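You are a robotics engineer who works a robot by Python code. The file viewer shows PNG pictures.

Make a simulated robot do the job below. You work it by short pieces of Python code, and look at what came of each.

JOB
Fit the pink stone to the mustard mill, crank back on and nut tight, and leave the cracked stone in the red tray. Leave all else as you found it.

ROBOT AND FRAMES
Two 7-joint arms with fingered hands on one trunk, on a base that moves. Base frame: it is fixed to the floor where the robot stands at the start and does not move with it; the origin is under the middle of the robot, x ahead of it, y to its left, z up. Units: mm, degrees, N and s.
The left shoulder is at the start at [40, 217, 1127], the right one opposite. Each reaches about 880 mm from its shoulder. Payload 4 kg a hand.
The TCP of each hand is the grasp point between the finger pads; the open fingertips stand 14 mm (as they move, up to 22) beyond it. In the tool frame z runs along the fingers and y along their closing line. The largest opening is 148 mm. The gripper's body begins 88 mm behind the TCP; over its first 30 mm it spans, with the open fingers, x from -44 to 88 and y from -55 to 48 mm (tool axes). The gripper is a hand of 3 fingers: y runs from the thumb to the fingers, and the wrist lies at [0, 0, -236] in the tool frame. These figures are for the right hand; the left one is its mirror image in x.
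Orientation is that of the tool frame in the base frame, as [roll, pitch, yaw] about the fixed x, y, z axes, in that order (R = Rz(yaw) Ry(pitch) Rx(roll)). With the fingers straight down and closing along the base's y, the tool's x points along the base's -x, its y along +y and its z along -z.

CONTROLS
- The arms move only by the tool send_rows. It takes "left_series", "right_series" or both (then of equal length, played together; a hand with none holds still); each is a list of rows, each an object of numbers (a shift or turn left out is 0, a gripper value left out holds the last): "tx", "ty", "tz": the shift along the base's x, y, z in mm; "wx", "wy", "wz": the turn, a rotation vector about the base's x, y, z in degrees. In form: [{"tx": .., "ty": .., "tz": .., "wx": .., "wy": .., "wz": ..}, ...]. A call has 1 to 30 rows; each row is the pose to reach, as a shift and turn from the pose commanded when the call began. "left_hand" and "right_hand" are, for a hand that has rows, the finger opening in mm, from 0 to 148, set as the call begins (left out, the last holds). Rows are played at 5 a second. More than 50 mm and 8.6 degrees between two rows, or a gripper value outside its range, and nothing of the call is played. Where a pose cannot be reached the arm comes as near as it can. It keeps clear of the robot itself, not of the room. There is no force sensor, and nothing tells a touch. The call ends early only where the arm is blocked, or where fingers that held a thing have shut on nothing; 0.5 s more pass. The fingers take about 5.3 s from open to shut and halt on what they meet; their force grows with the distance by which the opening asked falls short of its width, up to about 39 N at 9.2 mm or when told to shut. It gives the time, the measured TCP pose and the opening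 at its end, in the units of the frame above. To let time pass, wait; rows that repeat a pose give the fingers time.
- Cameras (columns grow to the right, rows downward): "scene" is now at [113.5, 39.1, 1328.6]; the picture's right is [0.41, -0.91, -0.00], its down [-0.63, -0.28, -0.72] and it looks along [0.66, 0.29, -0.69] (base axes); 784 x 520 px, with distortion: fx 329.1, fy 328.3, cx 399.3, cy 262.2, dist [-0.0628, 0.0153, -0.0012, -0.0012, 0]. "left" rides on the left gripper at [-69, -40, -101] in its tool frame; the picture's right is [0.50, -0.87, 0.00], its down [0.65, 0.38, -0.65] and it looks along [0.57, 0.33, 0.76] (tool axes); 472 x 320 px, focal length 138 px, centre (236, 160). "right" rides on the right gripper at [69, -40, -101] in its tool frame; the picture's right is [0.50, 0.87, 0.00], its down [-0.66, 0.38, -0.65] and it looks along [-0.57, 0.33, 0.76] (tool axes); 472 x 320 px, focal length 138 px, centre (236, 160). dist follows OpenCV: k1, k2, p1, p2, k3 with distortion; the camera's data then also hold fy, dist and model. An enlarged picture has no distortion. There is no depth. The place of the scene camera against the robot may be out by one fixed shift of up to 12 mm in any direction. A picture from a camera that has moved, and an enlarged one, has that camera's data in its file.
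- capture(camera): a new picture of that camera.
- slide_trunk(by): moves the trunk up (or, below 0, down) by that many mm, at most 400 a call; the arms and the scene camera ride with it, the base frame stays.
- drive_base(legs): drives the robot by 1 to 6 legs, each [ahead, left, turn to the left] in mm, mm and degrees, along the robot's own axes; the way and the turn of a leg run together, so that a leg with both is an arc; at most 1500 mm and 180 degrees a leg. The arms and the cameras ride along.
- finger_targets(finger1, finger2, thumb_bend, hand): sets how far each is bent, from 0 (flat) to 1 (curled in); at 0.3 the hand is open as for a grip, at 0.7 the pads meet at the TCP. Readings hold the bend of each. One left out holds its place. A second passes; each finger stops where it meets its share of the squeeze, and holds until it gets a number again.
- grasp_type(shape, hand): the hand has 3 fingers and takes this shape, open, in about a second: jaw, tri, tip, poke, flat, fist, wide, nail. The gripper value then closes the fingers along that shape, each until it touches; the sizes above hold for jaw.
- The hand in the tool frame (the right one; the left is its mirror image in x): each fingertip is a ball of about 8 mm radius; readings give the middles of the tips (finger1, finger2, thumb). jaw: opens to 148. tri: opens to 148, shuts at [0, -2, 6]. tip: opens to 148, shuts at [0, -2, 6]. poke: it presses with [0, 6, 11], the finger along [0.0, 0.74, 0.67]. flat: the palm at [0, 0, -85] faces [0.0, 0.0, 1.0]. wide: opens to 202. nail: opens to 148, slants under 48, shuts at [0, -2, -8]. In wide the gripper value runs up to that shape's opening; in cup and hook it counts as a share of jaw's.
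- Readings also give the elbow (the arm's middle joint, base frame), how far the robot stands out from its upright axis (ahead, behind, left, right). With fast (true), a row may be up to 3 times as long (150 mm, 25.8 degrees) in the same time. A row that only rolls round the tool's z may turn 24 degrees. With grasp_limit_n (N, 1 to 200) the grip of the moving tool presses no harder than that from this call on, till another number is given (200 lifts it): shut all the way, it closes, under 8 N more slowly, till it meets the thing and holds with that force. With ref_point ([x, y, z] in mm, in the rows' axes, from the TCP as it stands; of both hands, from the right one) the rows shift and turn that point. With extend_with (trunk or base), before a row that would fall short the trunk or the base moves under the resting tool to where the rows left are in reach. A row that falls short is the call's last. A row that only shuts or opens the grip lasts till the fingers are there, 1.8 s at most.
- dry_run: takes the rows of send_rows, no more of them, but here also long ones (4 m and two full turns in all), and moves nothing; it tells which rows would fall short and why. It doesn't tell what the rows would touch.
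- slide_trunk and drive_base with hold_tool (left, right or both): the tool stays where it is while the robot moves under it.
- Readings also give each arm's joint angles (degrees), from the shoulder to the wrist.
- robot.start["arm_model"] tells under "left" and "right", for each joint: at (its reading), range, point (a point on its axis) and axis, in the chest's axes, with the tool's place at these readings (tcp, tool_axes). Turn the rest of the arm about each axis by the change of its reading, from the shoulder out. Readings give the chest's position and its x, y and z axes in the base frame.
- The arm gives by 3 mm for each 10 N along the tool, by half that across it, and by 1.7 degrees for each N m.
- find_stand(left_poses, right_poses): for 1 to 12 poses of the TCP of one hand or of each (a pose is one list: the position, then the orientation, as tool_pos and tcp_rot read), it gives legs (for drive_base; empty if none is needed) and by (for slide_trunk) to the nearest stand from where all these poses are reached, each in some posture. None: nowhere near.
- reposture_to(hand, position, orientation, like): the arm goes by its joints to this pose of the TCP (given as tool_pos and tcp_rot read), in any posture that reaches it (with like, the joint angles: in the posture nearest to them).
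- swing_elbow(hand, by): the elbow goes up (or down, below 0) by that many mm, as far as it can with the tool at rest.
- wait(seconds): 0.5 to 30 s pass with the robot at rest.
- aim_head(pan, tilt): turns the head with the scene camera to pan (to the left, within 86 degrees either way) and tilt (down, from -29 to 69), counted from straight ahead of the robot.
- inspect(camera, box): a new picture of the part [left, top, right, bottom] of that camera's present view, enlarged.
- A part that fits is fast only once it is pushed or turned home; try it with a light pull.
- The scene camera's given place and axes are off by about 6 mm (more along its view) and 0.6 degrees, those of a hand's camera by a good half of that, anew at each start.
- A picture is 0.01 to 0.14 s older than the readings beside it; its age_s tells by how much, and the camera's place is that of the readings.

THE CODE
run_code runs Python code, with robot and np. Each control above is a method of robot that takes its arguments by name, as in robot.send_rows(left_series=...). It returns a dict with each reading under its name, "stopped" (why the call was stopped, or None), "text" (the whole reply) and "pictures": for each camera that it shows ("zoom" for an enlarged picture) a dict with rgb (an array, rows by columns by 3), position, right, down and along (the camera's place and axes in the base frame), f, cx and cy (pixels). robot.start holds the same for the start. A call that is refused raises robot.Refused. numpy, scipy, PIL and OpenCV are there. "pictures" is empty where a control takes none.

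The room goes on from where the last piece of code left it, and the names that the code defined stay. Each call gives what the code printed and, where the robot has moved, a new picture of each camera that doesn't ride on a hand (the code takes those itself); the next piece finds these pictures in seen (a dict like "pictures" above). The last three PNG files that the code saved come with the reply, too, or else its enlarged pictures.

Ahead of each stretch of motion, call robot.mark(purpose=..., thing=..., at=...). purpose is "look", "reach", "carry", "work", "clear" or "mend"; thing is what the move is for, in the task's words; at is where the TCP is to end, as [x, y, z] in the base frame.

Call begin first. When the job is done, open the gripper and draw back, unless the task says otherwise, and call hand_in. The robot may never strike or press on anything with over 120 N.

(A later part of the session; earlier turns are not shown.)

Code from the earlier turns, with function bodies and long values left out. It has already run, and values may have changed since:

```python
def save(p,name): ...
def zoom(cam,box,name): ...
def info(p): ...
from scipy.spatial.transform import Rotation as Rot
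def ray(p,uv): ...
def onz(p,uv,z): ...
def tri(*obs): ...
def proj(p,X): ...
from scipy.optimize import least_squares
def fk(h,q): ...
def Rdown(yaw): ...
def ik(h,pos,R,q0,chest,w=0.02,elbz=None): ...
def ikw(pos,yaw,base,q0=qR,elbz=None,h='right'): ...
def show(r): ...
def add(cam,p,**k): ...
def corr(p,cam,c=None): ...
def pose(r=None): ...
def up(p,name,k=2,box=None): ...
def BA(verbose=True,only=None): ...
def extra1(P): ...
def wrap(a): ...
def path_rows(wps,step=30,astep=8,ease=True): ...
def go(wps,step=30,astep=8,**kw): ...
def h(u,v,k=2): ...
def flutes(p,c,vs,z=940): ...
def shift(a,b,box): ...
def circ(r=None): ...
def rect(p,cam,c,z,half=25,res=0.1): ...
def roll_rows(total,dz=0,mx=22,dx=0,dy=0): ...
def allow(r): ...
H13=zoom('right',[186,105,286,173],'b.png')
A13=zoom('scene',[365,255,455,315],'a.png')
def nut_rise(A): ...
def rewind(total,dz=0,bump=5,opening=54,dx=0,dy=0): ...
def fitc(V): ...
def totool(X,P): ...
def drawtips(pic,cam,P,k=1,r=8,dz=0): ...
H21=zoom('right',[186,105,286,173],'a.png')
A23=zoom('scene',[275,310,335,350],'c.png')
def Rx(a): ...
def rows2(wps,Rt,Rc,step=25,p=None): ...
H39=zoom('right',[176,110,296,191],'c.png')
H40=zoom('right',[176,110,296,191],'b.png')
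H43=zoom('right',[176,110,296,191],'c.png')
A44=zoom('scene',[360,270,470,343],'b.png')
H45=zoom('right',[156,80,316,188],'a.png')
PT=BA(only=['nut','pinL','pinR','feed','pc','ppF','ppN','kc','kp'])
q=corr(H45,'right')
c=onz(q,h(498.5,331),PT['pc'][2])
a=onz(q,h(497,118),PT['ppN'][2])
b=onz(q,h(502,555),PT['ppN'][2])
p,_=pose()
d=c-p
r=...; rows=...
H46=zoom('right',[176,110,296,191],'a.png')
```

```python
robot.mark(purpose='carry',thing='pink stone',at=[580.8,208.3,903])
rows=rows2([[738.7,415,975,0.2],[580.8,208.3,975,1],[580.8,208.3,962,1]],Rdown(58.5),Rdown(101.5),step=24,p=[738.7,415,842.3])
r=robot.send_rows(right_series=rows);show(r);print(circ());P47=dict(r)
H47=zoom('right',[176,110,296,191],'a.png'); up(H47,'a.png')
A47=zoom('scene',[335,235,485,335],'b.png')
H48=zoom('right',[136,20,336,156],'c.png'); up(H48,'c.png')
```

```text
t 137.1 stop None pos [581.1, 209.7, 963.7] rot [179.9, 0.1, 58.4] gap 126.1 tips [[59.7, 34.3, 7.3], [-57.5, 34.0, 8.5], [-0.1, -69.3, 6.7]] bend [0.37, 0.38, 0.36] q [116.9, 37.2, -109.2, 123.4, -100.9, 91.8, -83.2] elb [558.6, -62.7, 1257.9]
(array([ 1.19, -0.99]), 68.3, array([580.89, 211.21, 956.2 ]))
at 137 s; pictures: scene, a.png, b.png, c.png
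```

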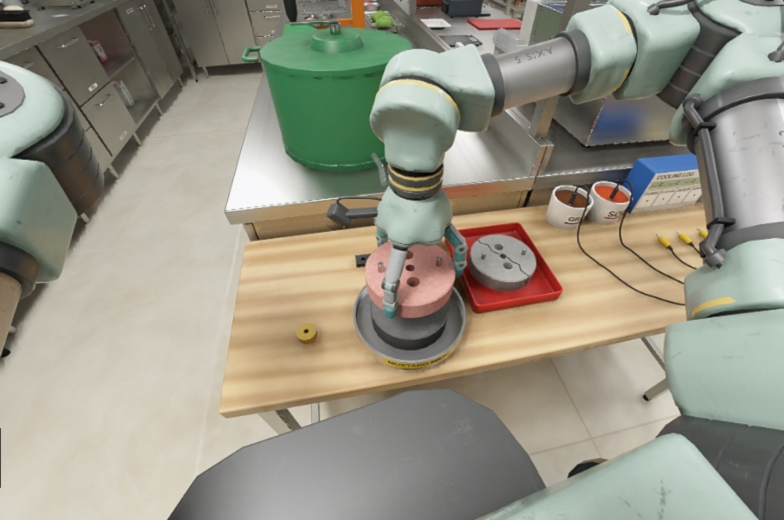

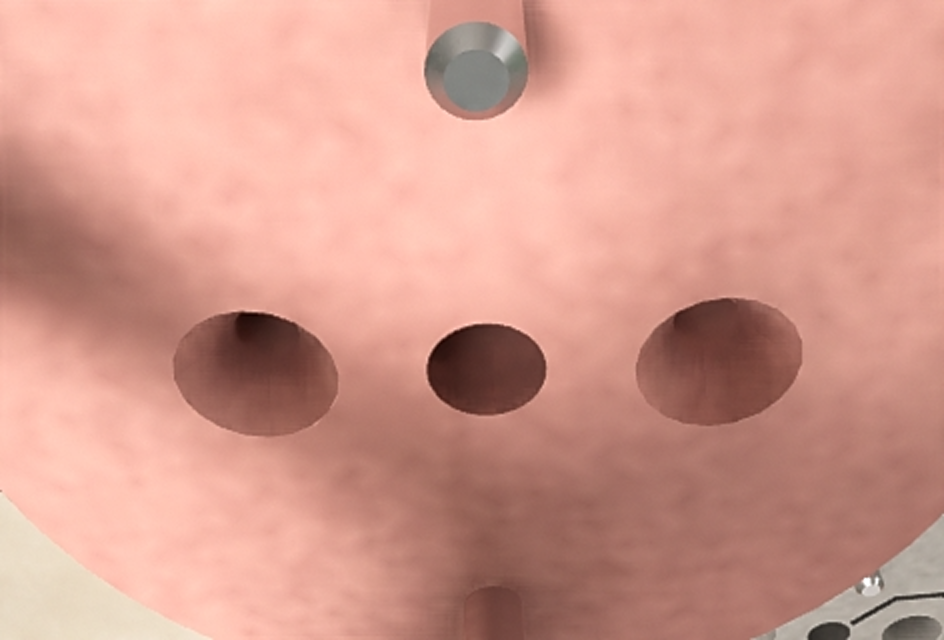

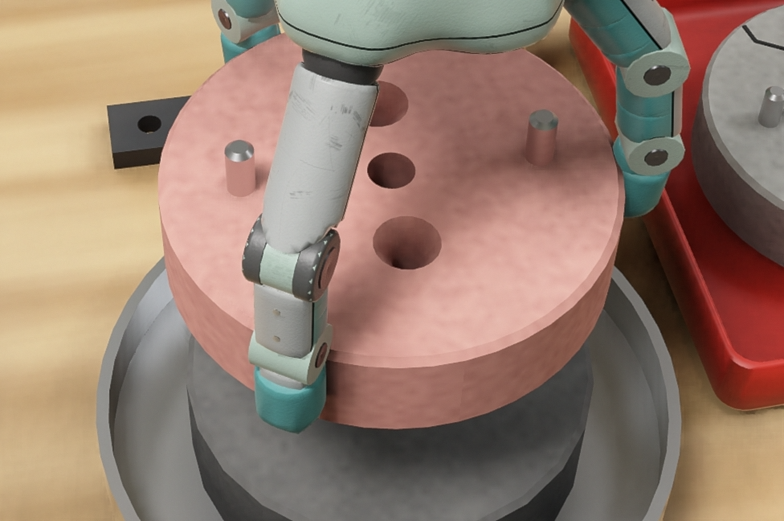

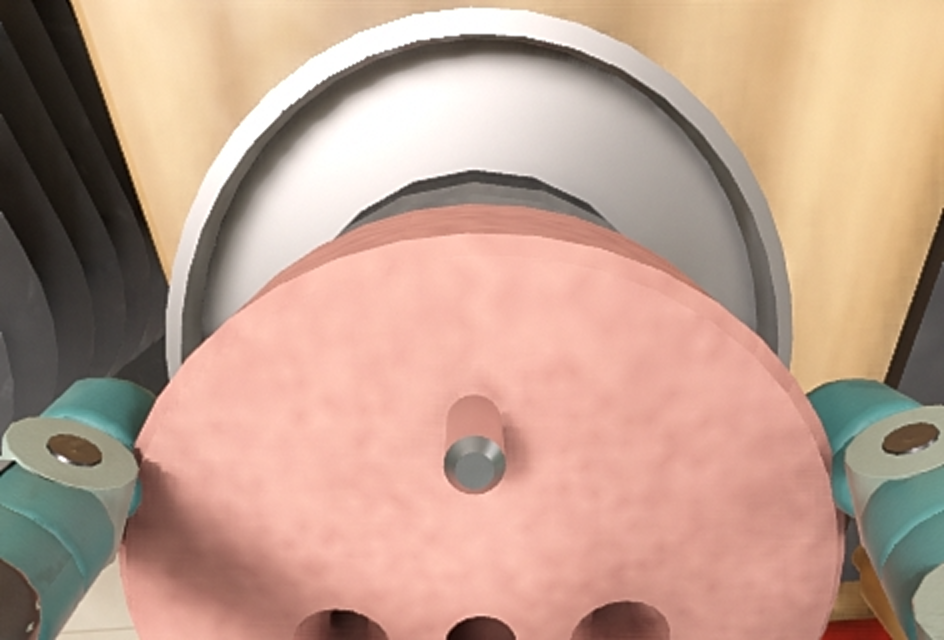

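```python
qs,qh=corr(A47,'scene'),corr(H47,'right')
print('hole',tri((qs,(391,170.5)),(qh,h(486.5,370))),'pin',tri((qs,(239,147)),(qh,h(476,81))),'feed',tri((qs,(407,242)),(qh,h(256,376))))
for z in (969,970,971,972):
    print(z,onz(qh,h(486.5,371),z),onz(qs,(391,170.5),z),np.linalg.norm(onz(qh,h(256,376),z)-onz(qh,h(719,364),z)))
q=corr(H45,'right');print('ref feed dist',np.linalg.norm(onz(q,h(355,335),851.57)-onz(q,h(643,327),851.57)))
q=corr(A44,'scene');print('spindle scene',onz(q,(357,100),931.5),onz(q,(352,243),881.3))
q=corr(H40,'right');print('spindle hand',onz(q,h(478,528),931.5),onz(q,h(476.5,390),911.3));q=corr(H39,'right');print(onz(q,h(480.5,531),931.5),onz(q,h(478.5,392),911.3))
```

```text
hole (array([581. , 210.1, 970.5]), [0.2, 0.2]) pin (array([581. , 252.2, 986.7]), [0.0, 0.0]) feed (array([554.8, 210.1, 971.1]), [0.2, 0.2])
969 [581.07 208.42 969.  ] [582.14 209.93 969.  ] 53.598460890501435
970 [581.09 209.25 970.  ] [581.28 210.1  970.  ] 53.04332706261747
971 [581.1  210.09 971.  ] [580.43 210.28 971.  ] 52.4881932347334
972 [581.12 210.92 972.  ] [579.58 210.45 972.  ] 51.93305940684944
ref feed dist 52.18362617238294
spindle scene [581.3  207.82 931.5 ] [578.48 208.   881.3 ]
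spindle hand [582.41 208.03 931.5 ] [581.75 208.46 911.3 ]
[582.47 207.93 931.5 ] [581.75 208.43 911.3 ]
at 137 s; pictures: none, as the robot has not moved
```

```python
r=robot.send_rows(right_series=[dict(tx=0.2,ty=-1.7,tz=z) for z in (-2,-6,-10,-14,-18,-22,-26,-29)]);show(r);print(circ())
if r['right_tool_pos'][2]<936.5 and not r['stopped']:
    r=robot.send_rows(right_series=[dict(tz=z) for z in (-4,-10,-16,-22,-27,-30,-31.5)]);show(r);print(circ())
P49=dict(r)
H49=zoom('right',[176,110,296,191],'a.png'); up(H49,'a.png')
A49=zoom('scene',[335,255,485,355],'b.png')
```

```text
t 139.1 stop None pos [581.2, 206.0, 933.8] rot [179.9, 0.1, 58.4] gap 126.1 tips [[59.7, 34.3, 7.3], [-57.7, 32.4, 8.7], [-0.1, -69.3, 6.7]] bend [0.37, 0.38, 0.36] q [113.5, 37.6, -110.8, 124.6, -104.5, 89.2, -80.7] elb [563.6, -64.0, 1238.6]
(array([ 1.56, -1.2 ]), 68.1, array([581.  , 207.94, 926.23]))
t 140.9 stop None pos [580.4, 208.0, 904.6] rot [179.6, 0.0, 58.5] gap 126.1 tips [[59.7, 34.3, 7.3], [-57.7, 32.4, 8.7], [-0.1, -69.3, 6.7]] bend [0.37, 0.38, 0.36] q [109.9, 37.1, -112.4, 125.2, -108.3, 86.8, -78.0] elb [572.6, -61.2, 1219.9]
(array([ 1.56, -1.2 ]), 68.1, array([580.24, 209.93, 897.03]))
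at 141 s; pictures: scene, a.png, b.png
```

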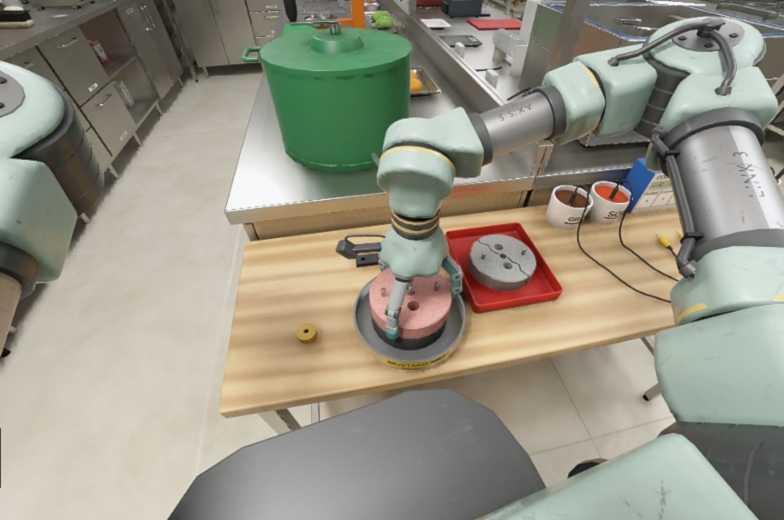

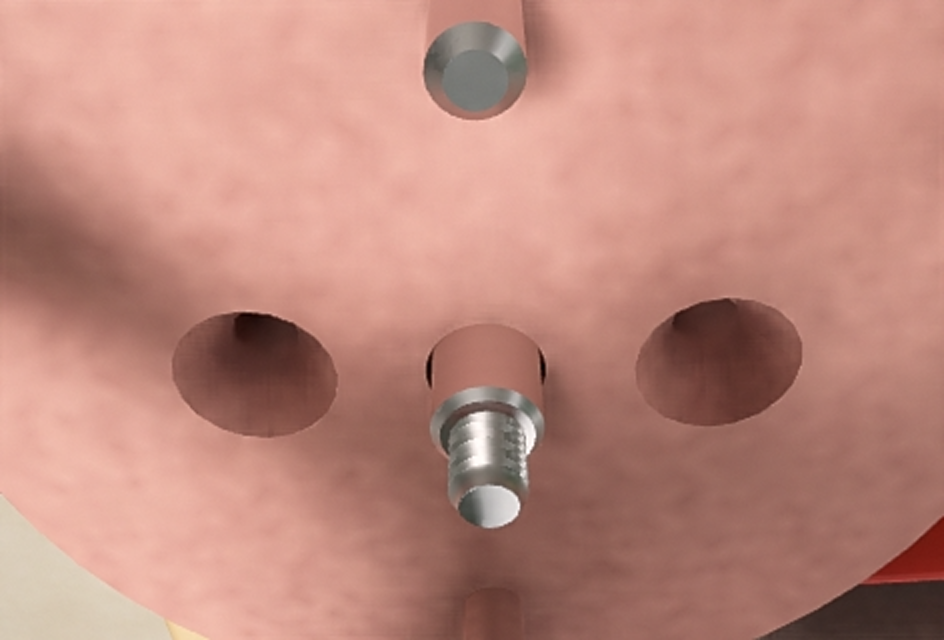

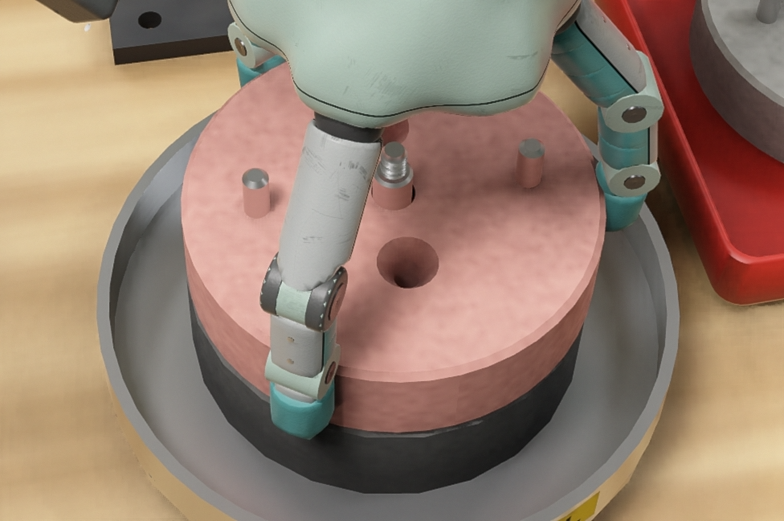

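```python
robot.mark(purpose='clear',thing='pink stone',at=[581,208,945])
r=robot.send_rows(right_series=[dict(tz=0)]*4+[dict(tz=z) for z in (8,24,40)],right_hand=140);show(r)
robot.mark(purpose='reach',thing='crank',at=[745,136.5,873])
p,_=pose()
rows=rows2([[p[0]+8,p[1]-3,968,0.1],[745,136.5,950,1],[745,136.5,873,1]],Rdown(62),Rdown(58.5),step=21)
print(len(rows))
r=robot.send_rows(right_series=rows,right_hand=56);show(r);P50=dict(r)
H50=zoom('right',[116,0,356,163],'a.png'); up(H50,'a.png')
A50=zoom('scene',[365,255,455,315],'b.png')
A51=zoom('scene',[335,255,485,355],'c.png')
```

```text
t 143.8 stop None pos [581.3, 208.5, 941.3] rot [179.9, -0.1, 58.4] gap 139.7 tips [[67.4, 38.9, 7.2], [-66.5, 39.2, 5.7], [-0.5, -78.1, 6.0]] bend [0.32, 0.32, 0.33] q [114.2, 37.6, -110.1, 124.2, -103.7, 90.2, -81.6] elb [563.8, -65.5, 1242.8]
14
t 146.9 stop None pos [744.8, 135.9, 873.4] rot [-179.9, -0.2, 61.8] gap 55.4 tips [[31.2, 18.1, 5.9], [-30.4, 17.7, 5.8], [0.3, -35.2, 6.4]] bend [0.55, 0.55, 0.55] q [105.4, 39.6, -118.1, 90.5, -102.7, 85.2, -118.4] elb [572.3, -74.2, 1190.6]
at 147 s; pictures: scene, a.png, b.png, c.png
```

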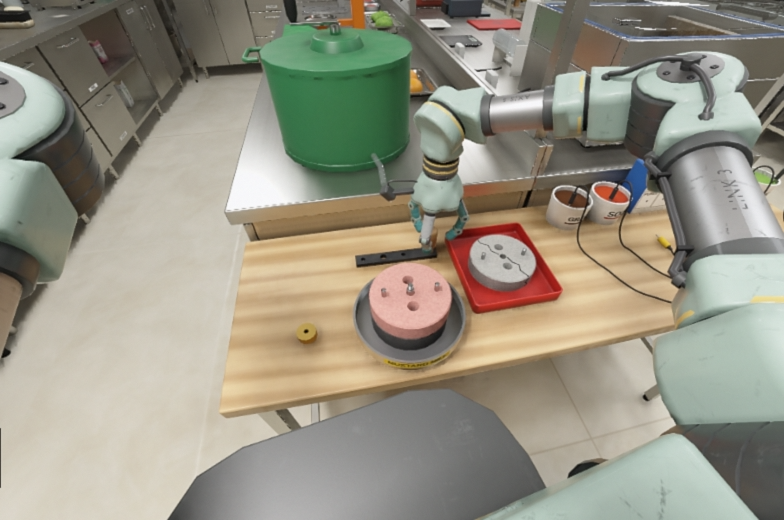

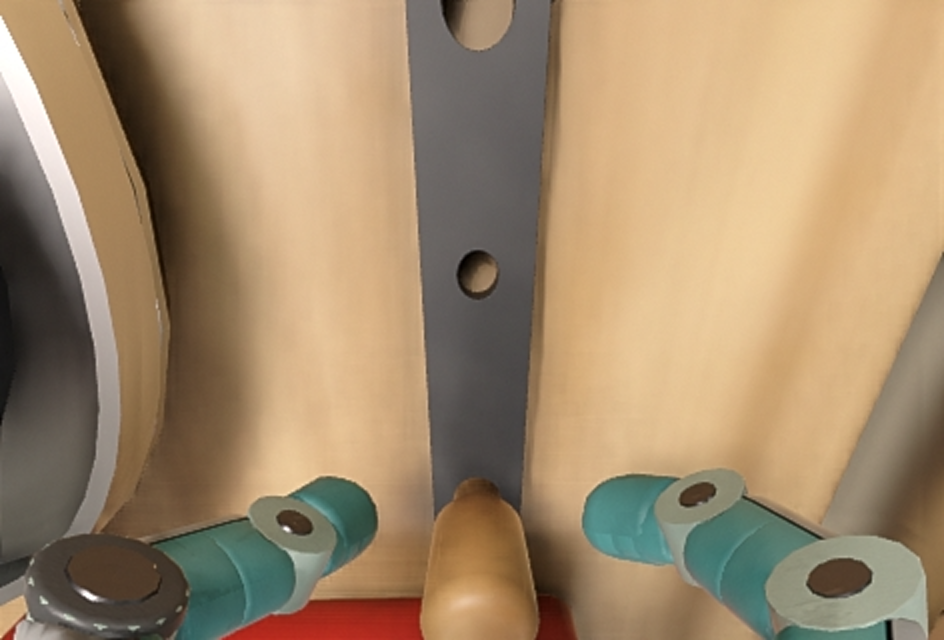

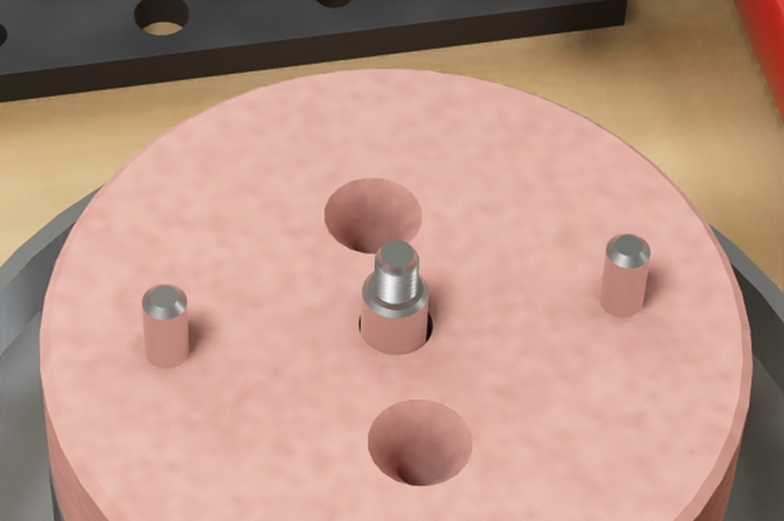

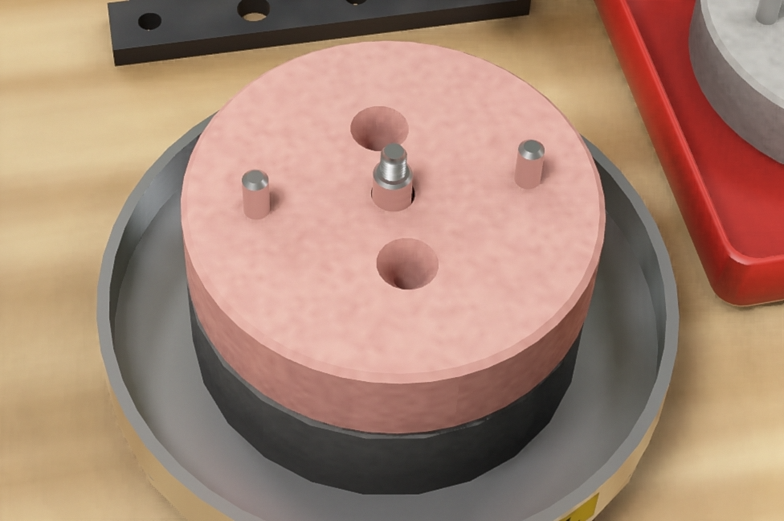

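```python
r=robot.send_rows(right_series=[dict(tz=0)],right_hand=14);show(r);print(circ())
if 23<r['right_finger_gap']<29:
    robot.mark(purpose='carry',thing='crank',at=[581,108,962])
    rows=rows2([[745,136.3,1008,1],[581,108,1008,1],[581,108,990,1]],Rx(7)@Rdown(59.7),Rdown(61.9),step=20,p=[745,136.3,873])
    rv=np.array([rows[-1][k] for k in('wx','wy','wz')])
    for i,w in enumerate(rows): w['wx'],w['wy'],w['wz']=map(float,rv*min(1,(i+1)/3))
    r=robot.send_rows(right_series=rows);show(r);print(circ());P52=dict(r)
H52=zoom('right',[166,0,306,95],'a.png'); up(H52,'a.png')
A52=zoom('scene',[365,245,495,331],'b.png')
```

```text
t 148.5 stop None pos [744.7, 136.0, 872.9] rot [-179.9, -0.3, 61.8] gap 25.6 tips [[15.9, 9.5, 5.1], [-13.1, 5.9, 3.5], [0.7, -17.0, 4.3]] bend [0.65, 0.68, 0.63] q [105.3, 39.7, -118.0, 90.6, -102.8, 85.0, -118.3] elb [571.9, -76.8, 1191.8]
(array([ 2.4 , -0.37]), 16.7, array([745.52, 138.31, 868.61]))
t 152.3 stop None pos [580.7, 105.6, 991.9] rot [-176.3, -6.1, 59.6] gap 25.7 tips [[15.9, 8.6, 5.6], [-12.4, 7.7, 3.5], [0.7, -17.0, 4.3]] bend [0.65, 0.69, 0.64] q [124.4, 59.6, -111.9, 127.3, -98.9, 95.5, -103.1] elb [484.2, -185.0, 1236.3]
(array([ 2.02, -0.47]), 16.6, array([581.3 , 108.13, 987.71]))
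at 152 s; pictures: scene, a.png, b.png
```

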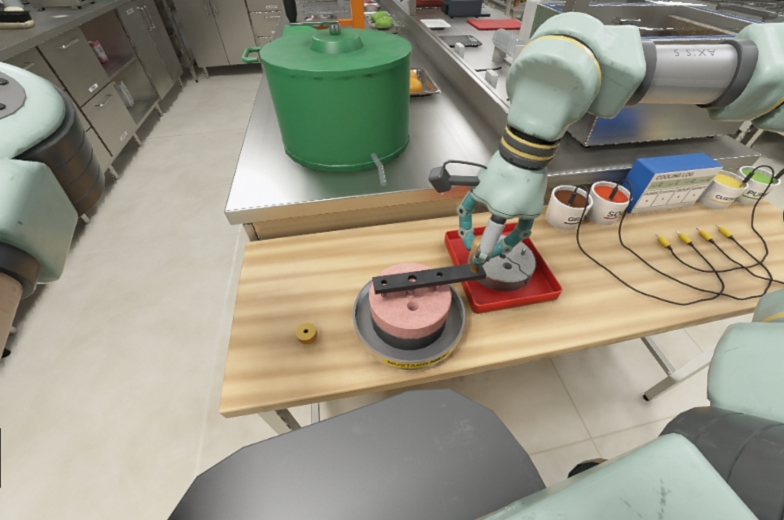

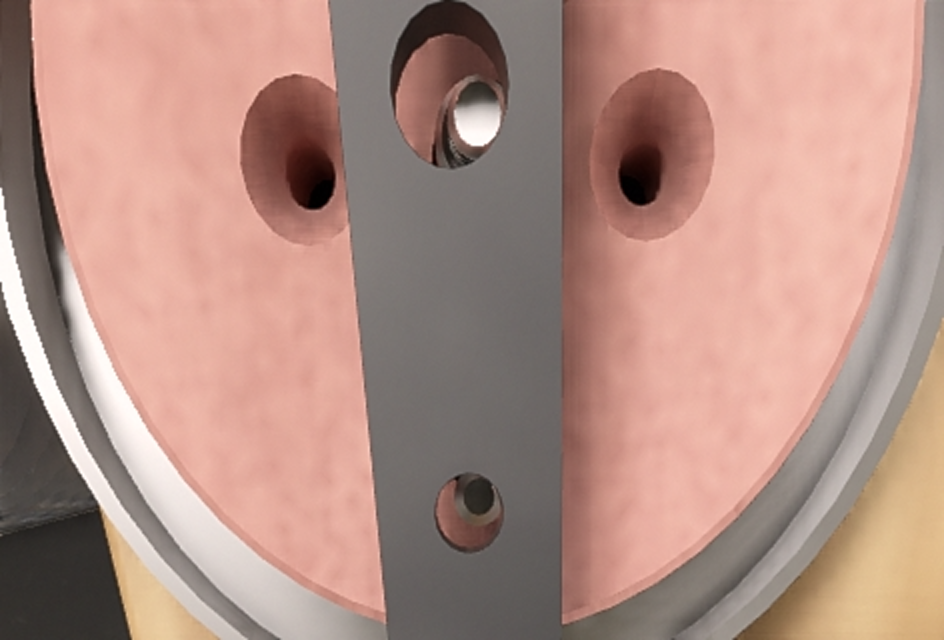

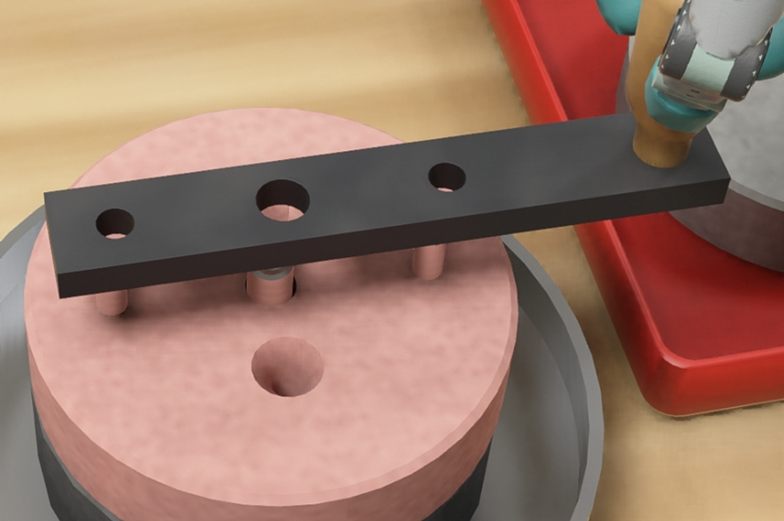

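```python
q=corr(A50,'scene')
SF=dict(pinL=onz(q,(164,295),927.4),pinR=onz(q,(628,244),927.4),sp=onz(q,(397,252),931.5),feed=onz(q,(420,443),911.3),feedF=onz(q,(373,215),911.3));print(SF)
CM=dict(c=(0,0,0),L=(0,42,0),R=(0,-42,0),LN=(-13,58,0),LF=(13,58,0),RN=(-13,-112,0),LNb=(-13,58,-8),RNb=(-13,-112,-8))
def fitcrank(views,z0):
    def f(x):
        R=Rot.from_rotvec(np.radians(x[3:6])).as_matrix();e=[]
        for i,(pic,cam,fix,ck) in enumerate(views):
            q=corr(pic,cam);q['position']=q['position']+x[6+3*i:9+3*i];e.append(x[6+3*i:9+3*i]/1.0)
            for n,uv in fix.items():e.append((proj(q,SF[n])[0]-uv)/1.0)
            for n,uv in ck.items():e.append((proj(q,R@np.array(CM[n],float)+x[:3])[0]-uv)/1.0)
        return np.concatenate(e)
    s=least_squares(f,np.r_[581,208,z0,np.zeros(3+3*len(views))]);sd=np.sqrt(np.diag(np.linalg.inv(s.jac.T@s.jac)))
    print(s.x,sd[:6],np.abs(s.fun).max());return s.x[:6]
X=fitcrank([(A52,'scene',dict(feed=(287.5,367)),dict(c=(283,200.5),L=(115,223.5),R=(447,177),LN=(57,274),LF=(44,192),RN=(729,177),LNb=(60,298),RNb=(724,202))),
 (H52,'right',dict(sp=h(477,114),pinR=h(479,495),feedF=h(652,157)),dict(c=h(450,87),R=h(469,513)))],948)
```

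```text
{'pinL': array([581.03, 249.65, 927.4 ]), 'pinR': array([580.83, 165.53, 927.4 ]), 'sp': array([581.66, 207.75, 931.5 ]), 'feed': array([554.37, 207.59, 911.3 ]), 'feedF': array([606.63, 207.53, 911.3 ])}
[578.   206.1  949.44   0.27   0.96   2.37   0.58  -0.13  -0.59   0.09   0.42  -0.64] [0.25 0.16 0.48 0.36 1.08 0.27] 3.1051003110474653
at 152 s; pictures: none, as the robot has not moved
```

```python
p,_=pose();ref=(X[:3]-p).tolist()
rows=[dict(tx=3.2*s,ty=1.5*s,wz=-2.5*s,wx=-0.2*s,wy=-0.4*s,tz=z) for s,z in ((0.5,-2),(1,-6),(1,-10),(1,-12))]
r=robot.send_rows(right_series=rows,ref_point=ref);show(r);P53=dict(r)
H53=zoom('right',[166,0,306,95],'a.png'); up(H53,'a.png')
A53=zoom('scene',[365,245,495,331],'b.png')
```

```text
t 153.5 stop None pos [579.5, 107.8, 979.1] rot [-176.8, -6.0, 57.0] gap 26.2 tips [[16.9, 8.6, 3.7], [-12.4, 7.7, 3.5], [0.7, -17.0, 4.3]] bend [0.65, 0.68, 0.63] q [124.2, 59.2, -113.9, 129.1, -100.0, 92.6, -97.5] elb [482.6, -182.9, 1235.0]
at 154 s; pictures: scene, a.png, b.png
```

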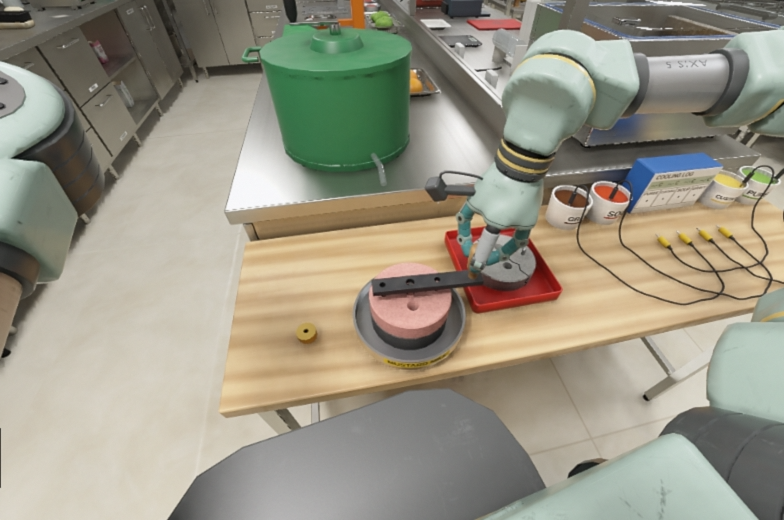

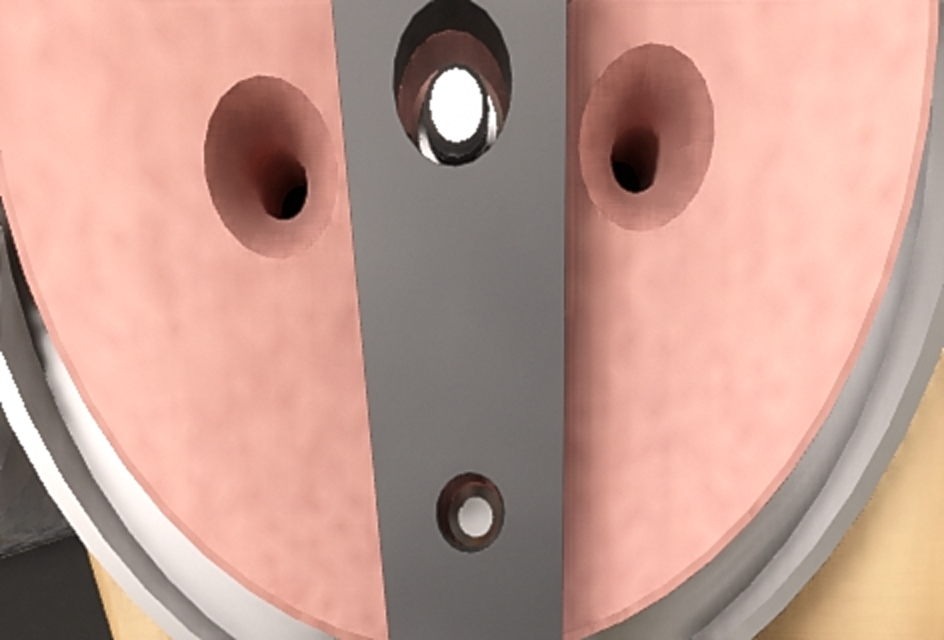

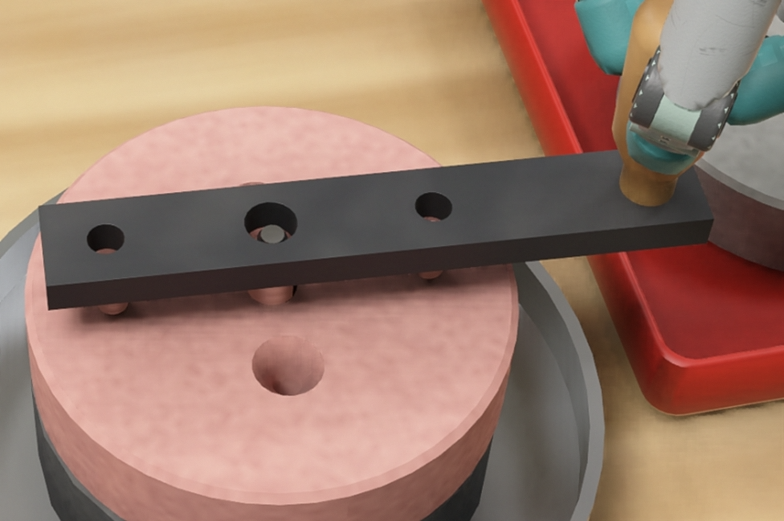

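```python
X=fitcrank([(A53,'scene',dict(feed=(288.5,365.5),sp=(272,233)),dict(c=(271,222.5),L=(105.5,239),R=(433.5,206.5),LN=(47,286),LF=(38,205),RN=(714,219),LNb=(49,310),RNb=(709,242))),
 (H53,'right',dict(sp=h(456,104),pinR=h(476,517),feedF=h(647,140),feed=h(270,170)),dict(c=h(453,85),R=h(471,513)))],937)
d=np.array([581.2,207.65])-X[:2];dy=-0.14-X[5];print(d,dy)
if np.linalg.norm(d)<2 and abs(dy)<1.5:
    p,_=pose();ref=(X[:3]-p).tolist()
    rows=[dict(tx=d[0],ty=d[1],wz=dy,wx=-X[3]*0.7,tz=z) for z in (-0.5,-2.5,-5,-8,-11,-14,-16.5,-18)]
    r=robot.send_rows(right_series=rows,ref_point=ref);show(r);P54=dict(r)
H54=zoom('right',[166,0,306,95],'a.png'); up(H54,'a.png')
A54=zoom('scene',[365,245,495,331],'b.png')
```

```text
[580.71 208.38 936.84   0.29   0.63  -0.66   0.88  -0.15  -1.1   -0.94   0.38  -1.31] [0.23 0.13 0.4  0.4  1.13 0.3 ] 3.5765396133384684
[ 0.49 -0.73] 0.523952855592708
t 155.7 stop None pos [580.3, 106.6, 962.0] rot [-176.8, -6.0, 57.5] gap 26.2 tips [[15.9, 8.9, 3.5], [-12.9, 6.9, 4.0], [-0.1, -16.4, 4.3]] bend [0.65, 0.68, 0.63] q [121.9, 59.5, -114.7, 129.6, -101.9, 90.9, -97.1] elb [486.7, -184.1, 1226.7]
at 156 s; pictures: scene, a.png, b.png
```

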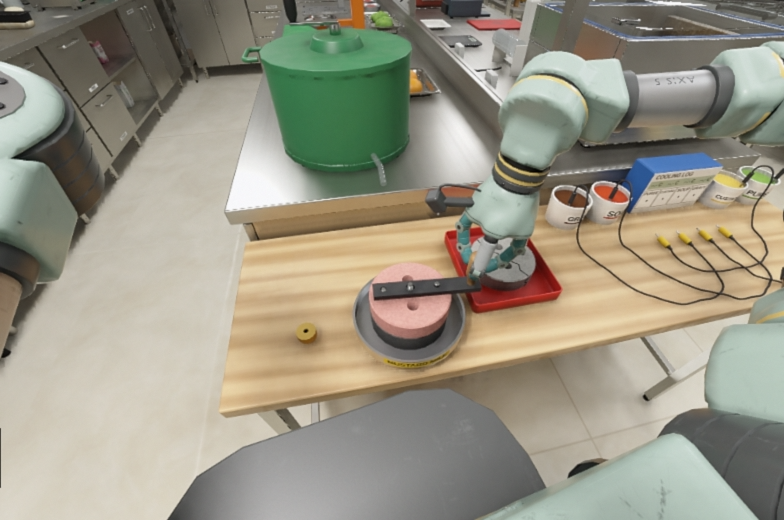

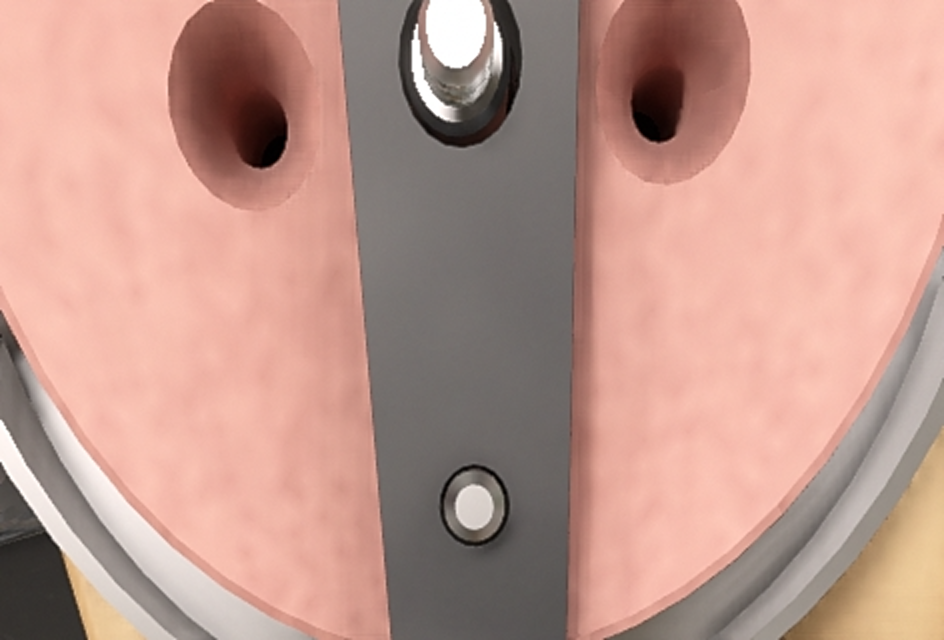

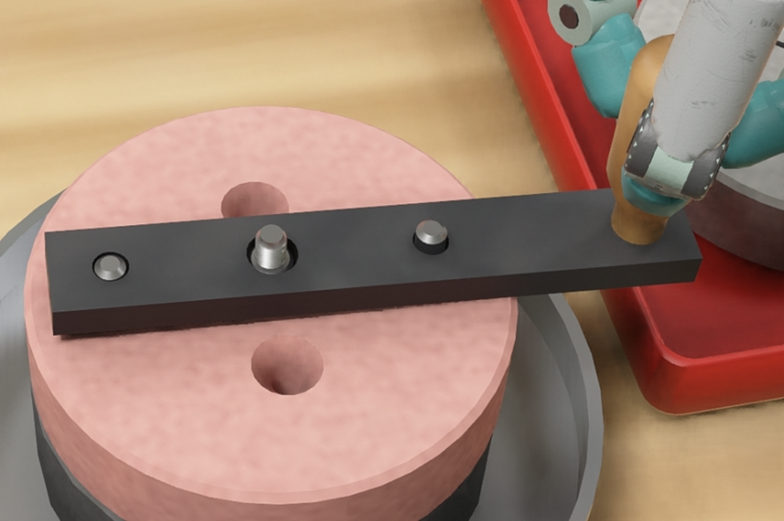

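```python
r=robot.send_rows(right_series=[dict(wx=-1.5,ty=1.0),dict(wx=-3,ty=2,tz=0.5),dict(wx=-4,ty=2.5,tz=1)]);show(r)
robot.mark(purpose='clear',thing='crank',at=[580,109,1020])
r=robot.send_rows(right_series=[dict(tz=0)],right_hand=58);show(r);P55=dict(r)
A55=zoom('scene',[365,245,495,331],'b.png')
A56=zoom('scene',[365,255,455,315],'a.png')
print('nut on table',tri((corr(H21,'right'),h(491,467)),(corr(A23,'scene'),(409.5,271.5))),onz(corr(H21,'right'),h(491,467),838.5))
```

```text
t 156.9 stop None pos [580.4, 108.8, 963.3] rot [-179.2, -2.9, 57.8] gap 26.6 tips [[15.9, 8.9, 3.5], [-13.2, 8.9, 3.7], [-0.7, -16.1, 2.7]] bend [0.65, 0.68, 0.63] q [122.5, 56.2, -115.2, 129.6, -103.3, 93.2, -95.4] elb [495.2, -169.3, 1236.8]
t 158.3 stop None pos [580.8, 110.5, 962.7] rot [-179.1, -2.9, 57.8] gap 57.2 tips [[31.5, 18.2, 6.4], [-32.0, 19.4, 6.0], [-0.5, -35.9, 6.1]] bend [0.55, 0.54, 0.55] q [122.4, 56.1, -115.2, 129.4, -103.2, 93.1, -95.5] elb [498.0, -166.7, 1237.6]
nut on table (array([576.3, 384.6, 840.3]), [0.1, 0.1]) [577.58 383.59 838.5 ]
at 158 s; pictures: scene, b.png, a.png
```

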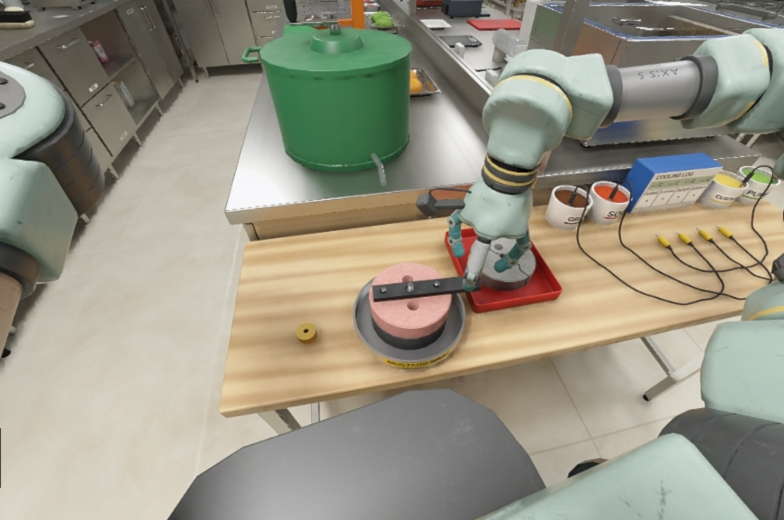

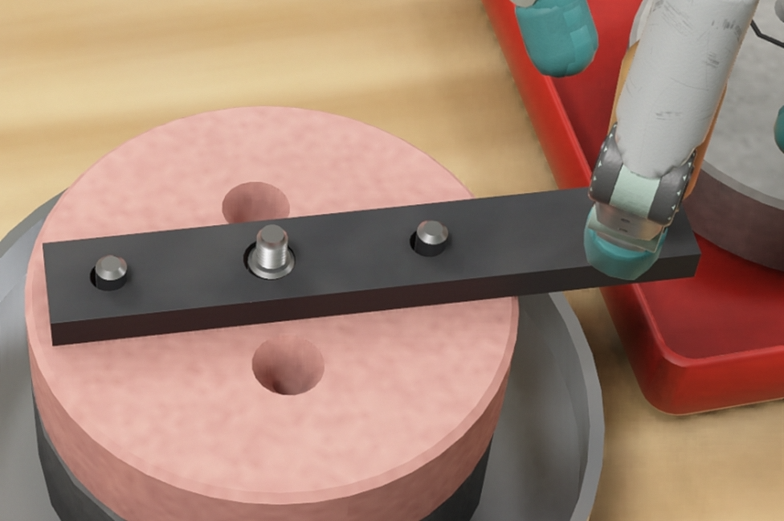

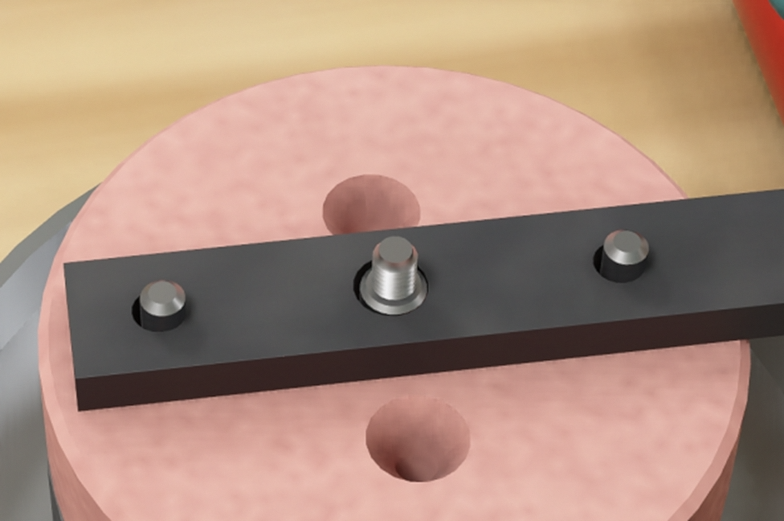

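```python
robot.mark(purpose='reach',thing='nut',at=[576.5,384.6,837.5])
p,R=pose()
rows=rows2([[p[0],p[1]-1,1035,0.15],[576.5,290,1020,0.7],[576.5,384.6,930,1],[576.5,384.6,838,1]],Rdown(109),R,step=26)
print(len(rows),[[round(w[k]) for k in('tx','ty','tz')] for w in rows])
r=robot.send_rows(right_series=rows,right_hand=62);show(r);P57=dict(r)
H57=zoom('right',[186,105,286,173],'a.png'); up(H57,'a.png')
A57=zoom('scene',[365,245,495,331],'b.png')
```

```text
20 [[0, 0, 12], [0, -1, 37], [0, 2, 61], [-1, 23, 70], [-1, 48, 68], [-2, 73, 66], [-2, 97, 64], [-3, 122, 62], [-4, 146, 60], [-4, 170, 56], [-4, 192, 45], [-4, 210, 28], [-4, 228, 11], [-4, 246, -6], [-4, 263, -24], [-4, 273, -46], [-4, 274, -70], [-4, 274, -95], [-4, 274, -115], [-4, 274, -125]]
t 162.9 stop None pos [576.4, 386.6, 839.0] rot [179.7, 0.5, 108.8] gap 61.5 tips [[32.7, 19.8, 5.5], [-33.7, 19.5, 6.3], [0.8, -39.4, 6.1]] bend [0.54, 0.53, 0.53] q [101.1, 7.0, -113.3, 102.4, -106.2, 79.0, -117.4] elb [600.4, 132.3, 1188.0]
at 163 s; pictures: scene, a.png, b.png
```

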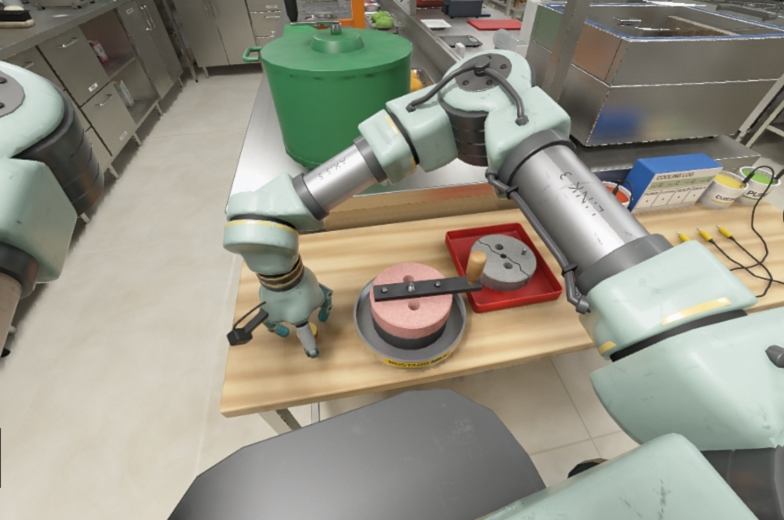

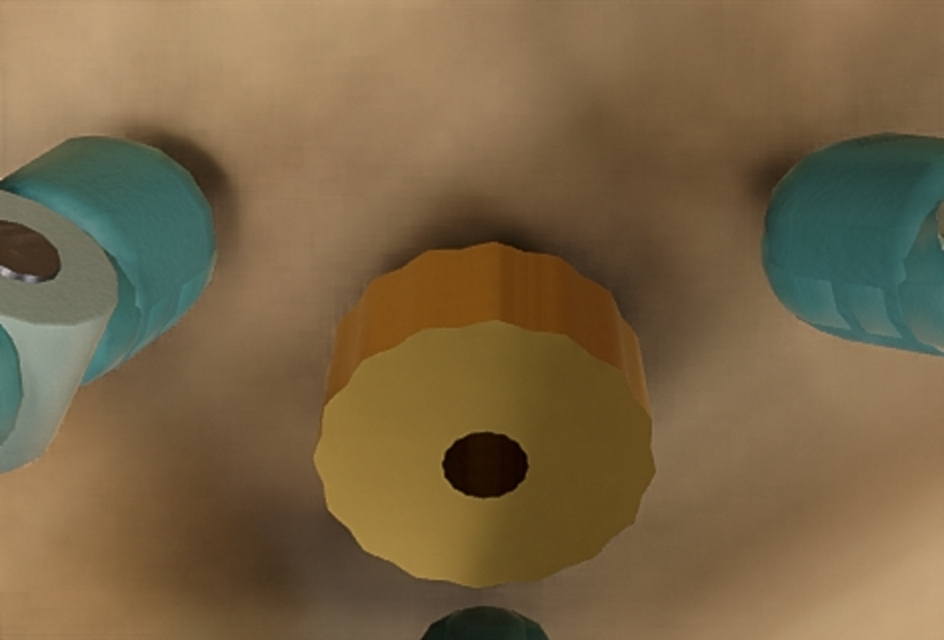

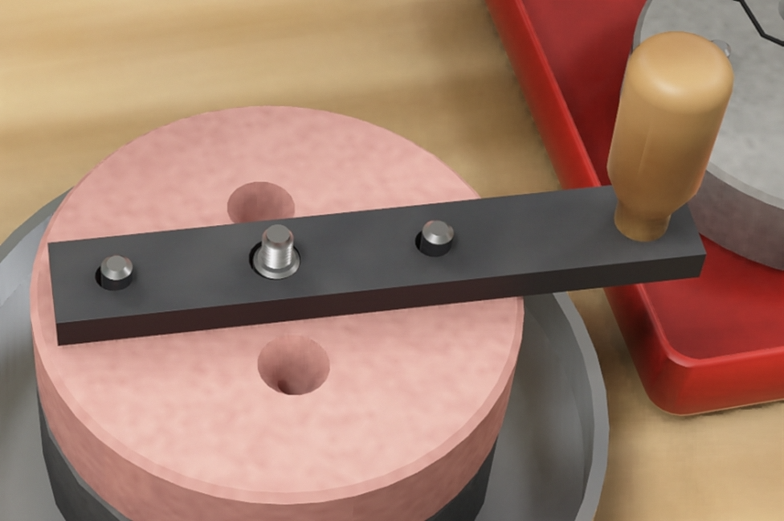

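```python
p,R=pose();rv=np.degrees(Rot.from_matrix(Rdown(108.8)@R.T).as_rotvec());print(rv)
r=robot.send_rows(right_series=[dict(ty=-0.8,tz=-1.2,wx=rv[0],wy=rv[1])]*7,right_hand=24);show(r);print(circ())
if 27<r['right_finger_gap']<34:
    robot.mark(purpose='carry',thing='nut',at=[581.2,208.3,944])
    p,_=pose()
    r=go([[p[0],p[1]-5,975,8],[581.2,208.3,975,20],[581.2,208.3,954,20]],step=28);print(circ());P58=dict(r)
H58=zoom('right',[186,85,286,153],'a.png'); up(H58,'a.png')
H59=zoom('right',[186,105,286,173],'c.png'); up(H59,'c.png')
A58=zoom('scene',[365,255,455,315],'b.png')
```

```text
[ 0.38  0.45 -0.  ]
t 165.2 stop None pos [576.4, 385.1, 837.9] rot [-179.9, -0.3, 108.8] gap 30.3 tips [[18.8, 11.6, 5.5], [-18.1, 11.2, 5.1], [-0.4, -21.2, 4.6]] bend [0.63, 0.63, 0.62] q [100.8, 7.6, -113.2, 102.5, -106.0, 78.6, -117.8] elb [600.1, 126.9, 1185.0]
(array([0.47, 0.31]), 21.5, array([576.53, 385.67, 832.84]))
t 168.3 stop None pos [581.0, 206.0, 952.0] rot [-179.7, -0.3, 128.9] gap 30.5 tips [[17.8, 10.6, 5.3], [-18.1, 11.2, 5.1], [0.2, -20.7, 5.0]] bend [0.63, 0.63, 0.62] q [118.2, 37.1, -113.5, 123.7, -99.4, 87.5, -153.2] elb [557.1, -66.8, 1259.1]
(array([-0.33,  0.2 ]), 20.9, array([581.32, 205.87, 946.86]))
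at 168 s; pictures: scene, a.png, c.png, b.png
```

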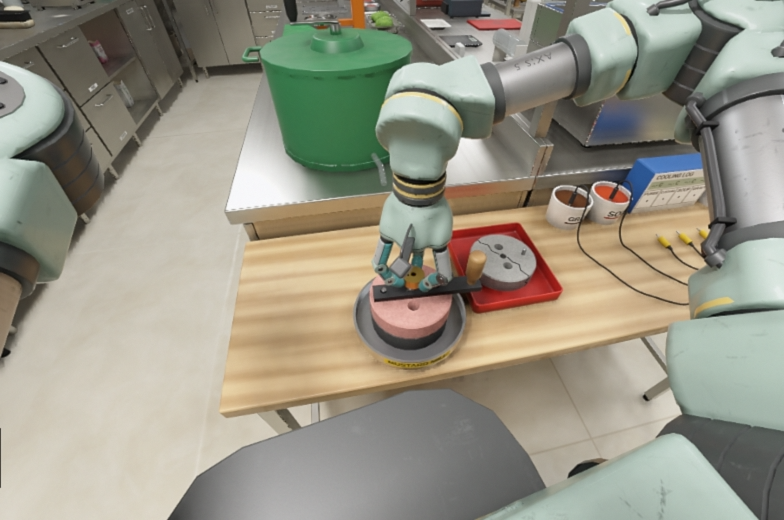

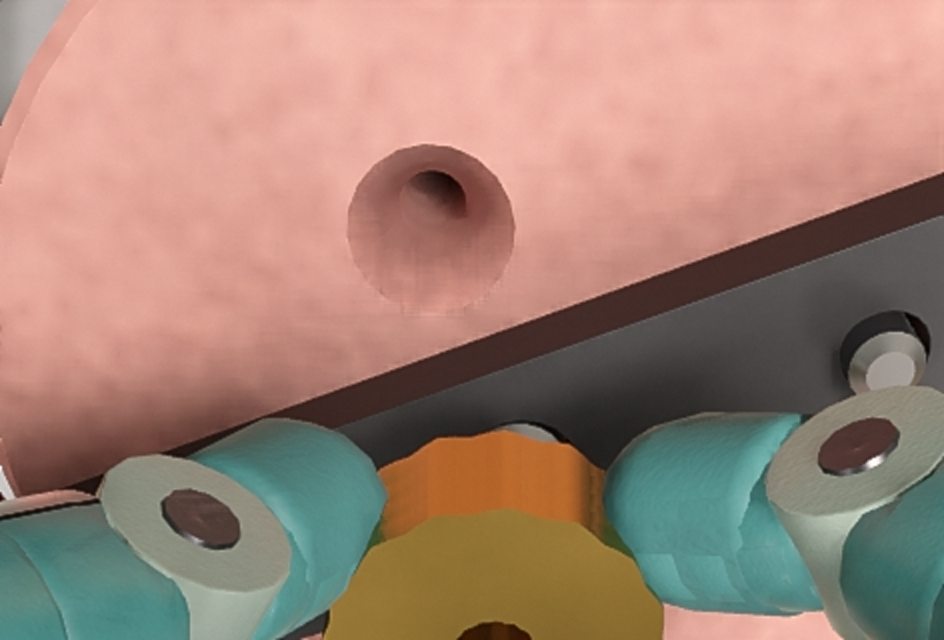

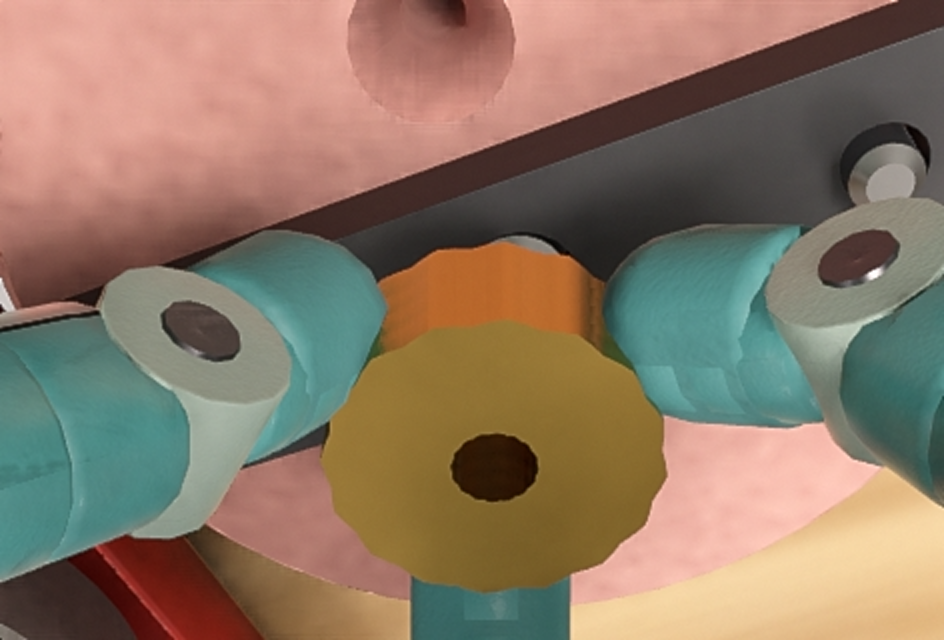

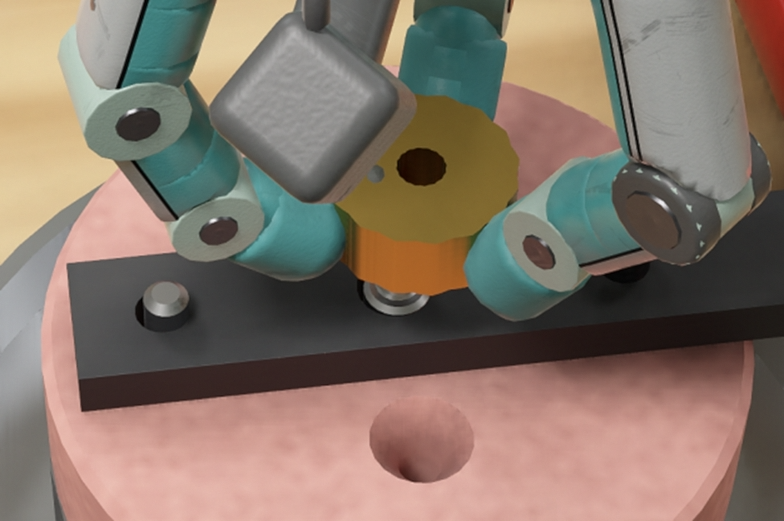

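```python
q=corr(A56,'scene')
SF=dict(pinL=onz(q,(162,291.5),927.4),pinR=onz(q,(627,240),927.4),sp=onz(q,(394.5,249),931.5),feed=onz(q,(418,439.5),911.3),feedF=onz(q,(371,212),911.3));print(SF)
def local(pic,cam,fix):
    q=corr(pic,cam);p0=q['position'].copy()
    def f(x):
        q['position']=p0+x
        return np.concatenate([x/1.0]+[proj(q,SF[n])[0]-uv for n,uv in fix.items()])
    s=least_squares(f,np.zeros(3));f(s.x);return q
qs=local(A58,'scene',dict(feed=(421.5,440),pinL=(165,292)));qh=local(H59,'right',dict(feed=h(431,43),pinL=h(889,183)))
Xn,e=tri((qs,(421,166.5)),(qh,h(494.5,468)));print(Xn,e)
# the same estimate when the nut sat on the thread
qs2=corr(A13,'scene');qh2=corr(H13,'right');print(tri((qs2,(400,212.5)),(qh2,h(494.5,474))))
for z in (953,954,955):print(z,onz(qs,(421,166.5),z),onz(qh,h(494.5,468),z),np.linalg.norm(onz(qh,h(322,458),z)-onz(qh,h(667,470),z)))
print('ref',np.linalg.norm(onz(qh2,h(323,492),943.6)-onz(qh2,h(669,455),943.6)))
```

```text
{'pinL': array([581.07, 249.68, 927.4 ]), 'pinR': array([580.96, 165.34, 927.4 ]), 'sp': array([581.6 , 207.88, 931.5 ]), 'feed': array([554.39, 207.62, 911.3 ]), 'feedF': array([606.63, 207.59, 911.3 ])}
[584.8 203.8 950.2] [0.1, 0.1]
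(array([586.3, 206.6, 936.6]), [0.2, 0.2])
953 [582.38 204.39 953.  ] [582.84 204.51 953.  ] 34.55395778139876
954 [581.56 204.57 954.  ] [582.09 204.79 954.  ] 34.215062768877786
955 [580.74 204.75 955.  ] [581.35 205.06 955.  ] 33.87616775635683
ref 34.25761964797856
at 168 s; pictures: none, as the robot has not moved
```

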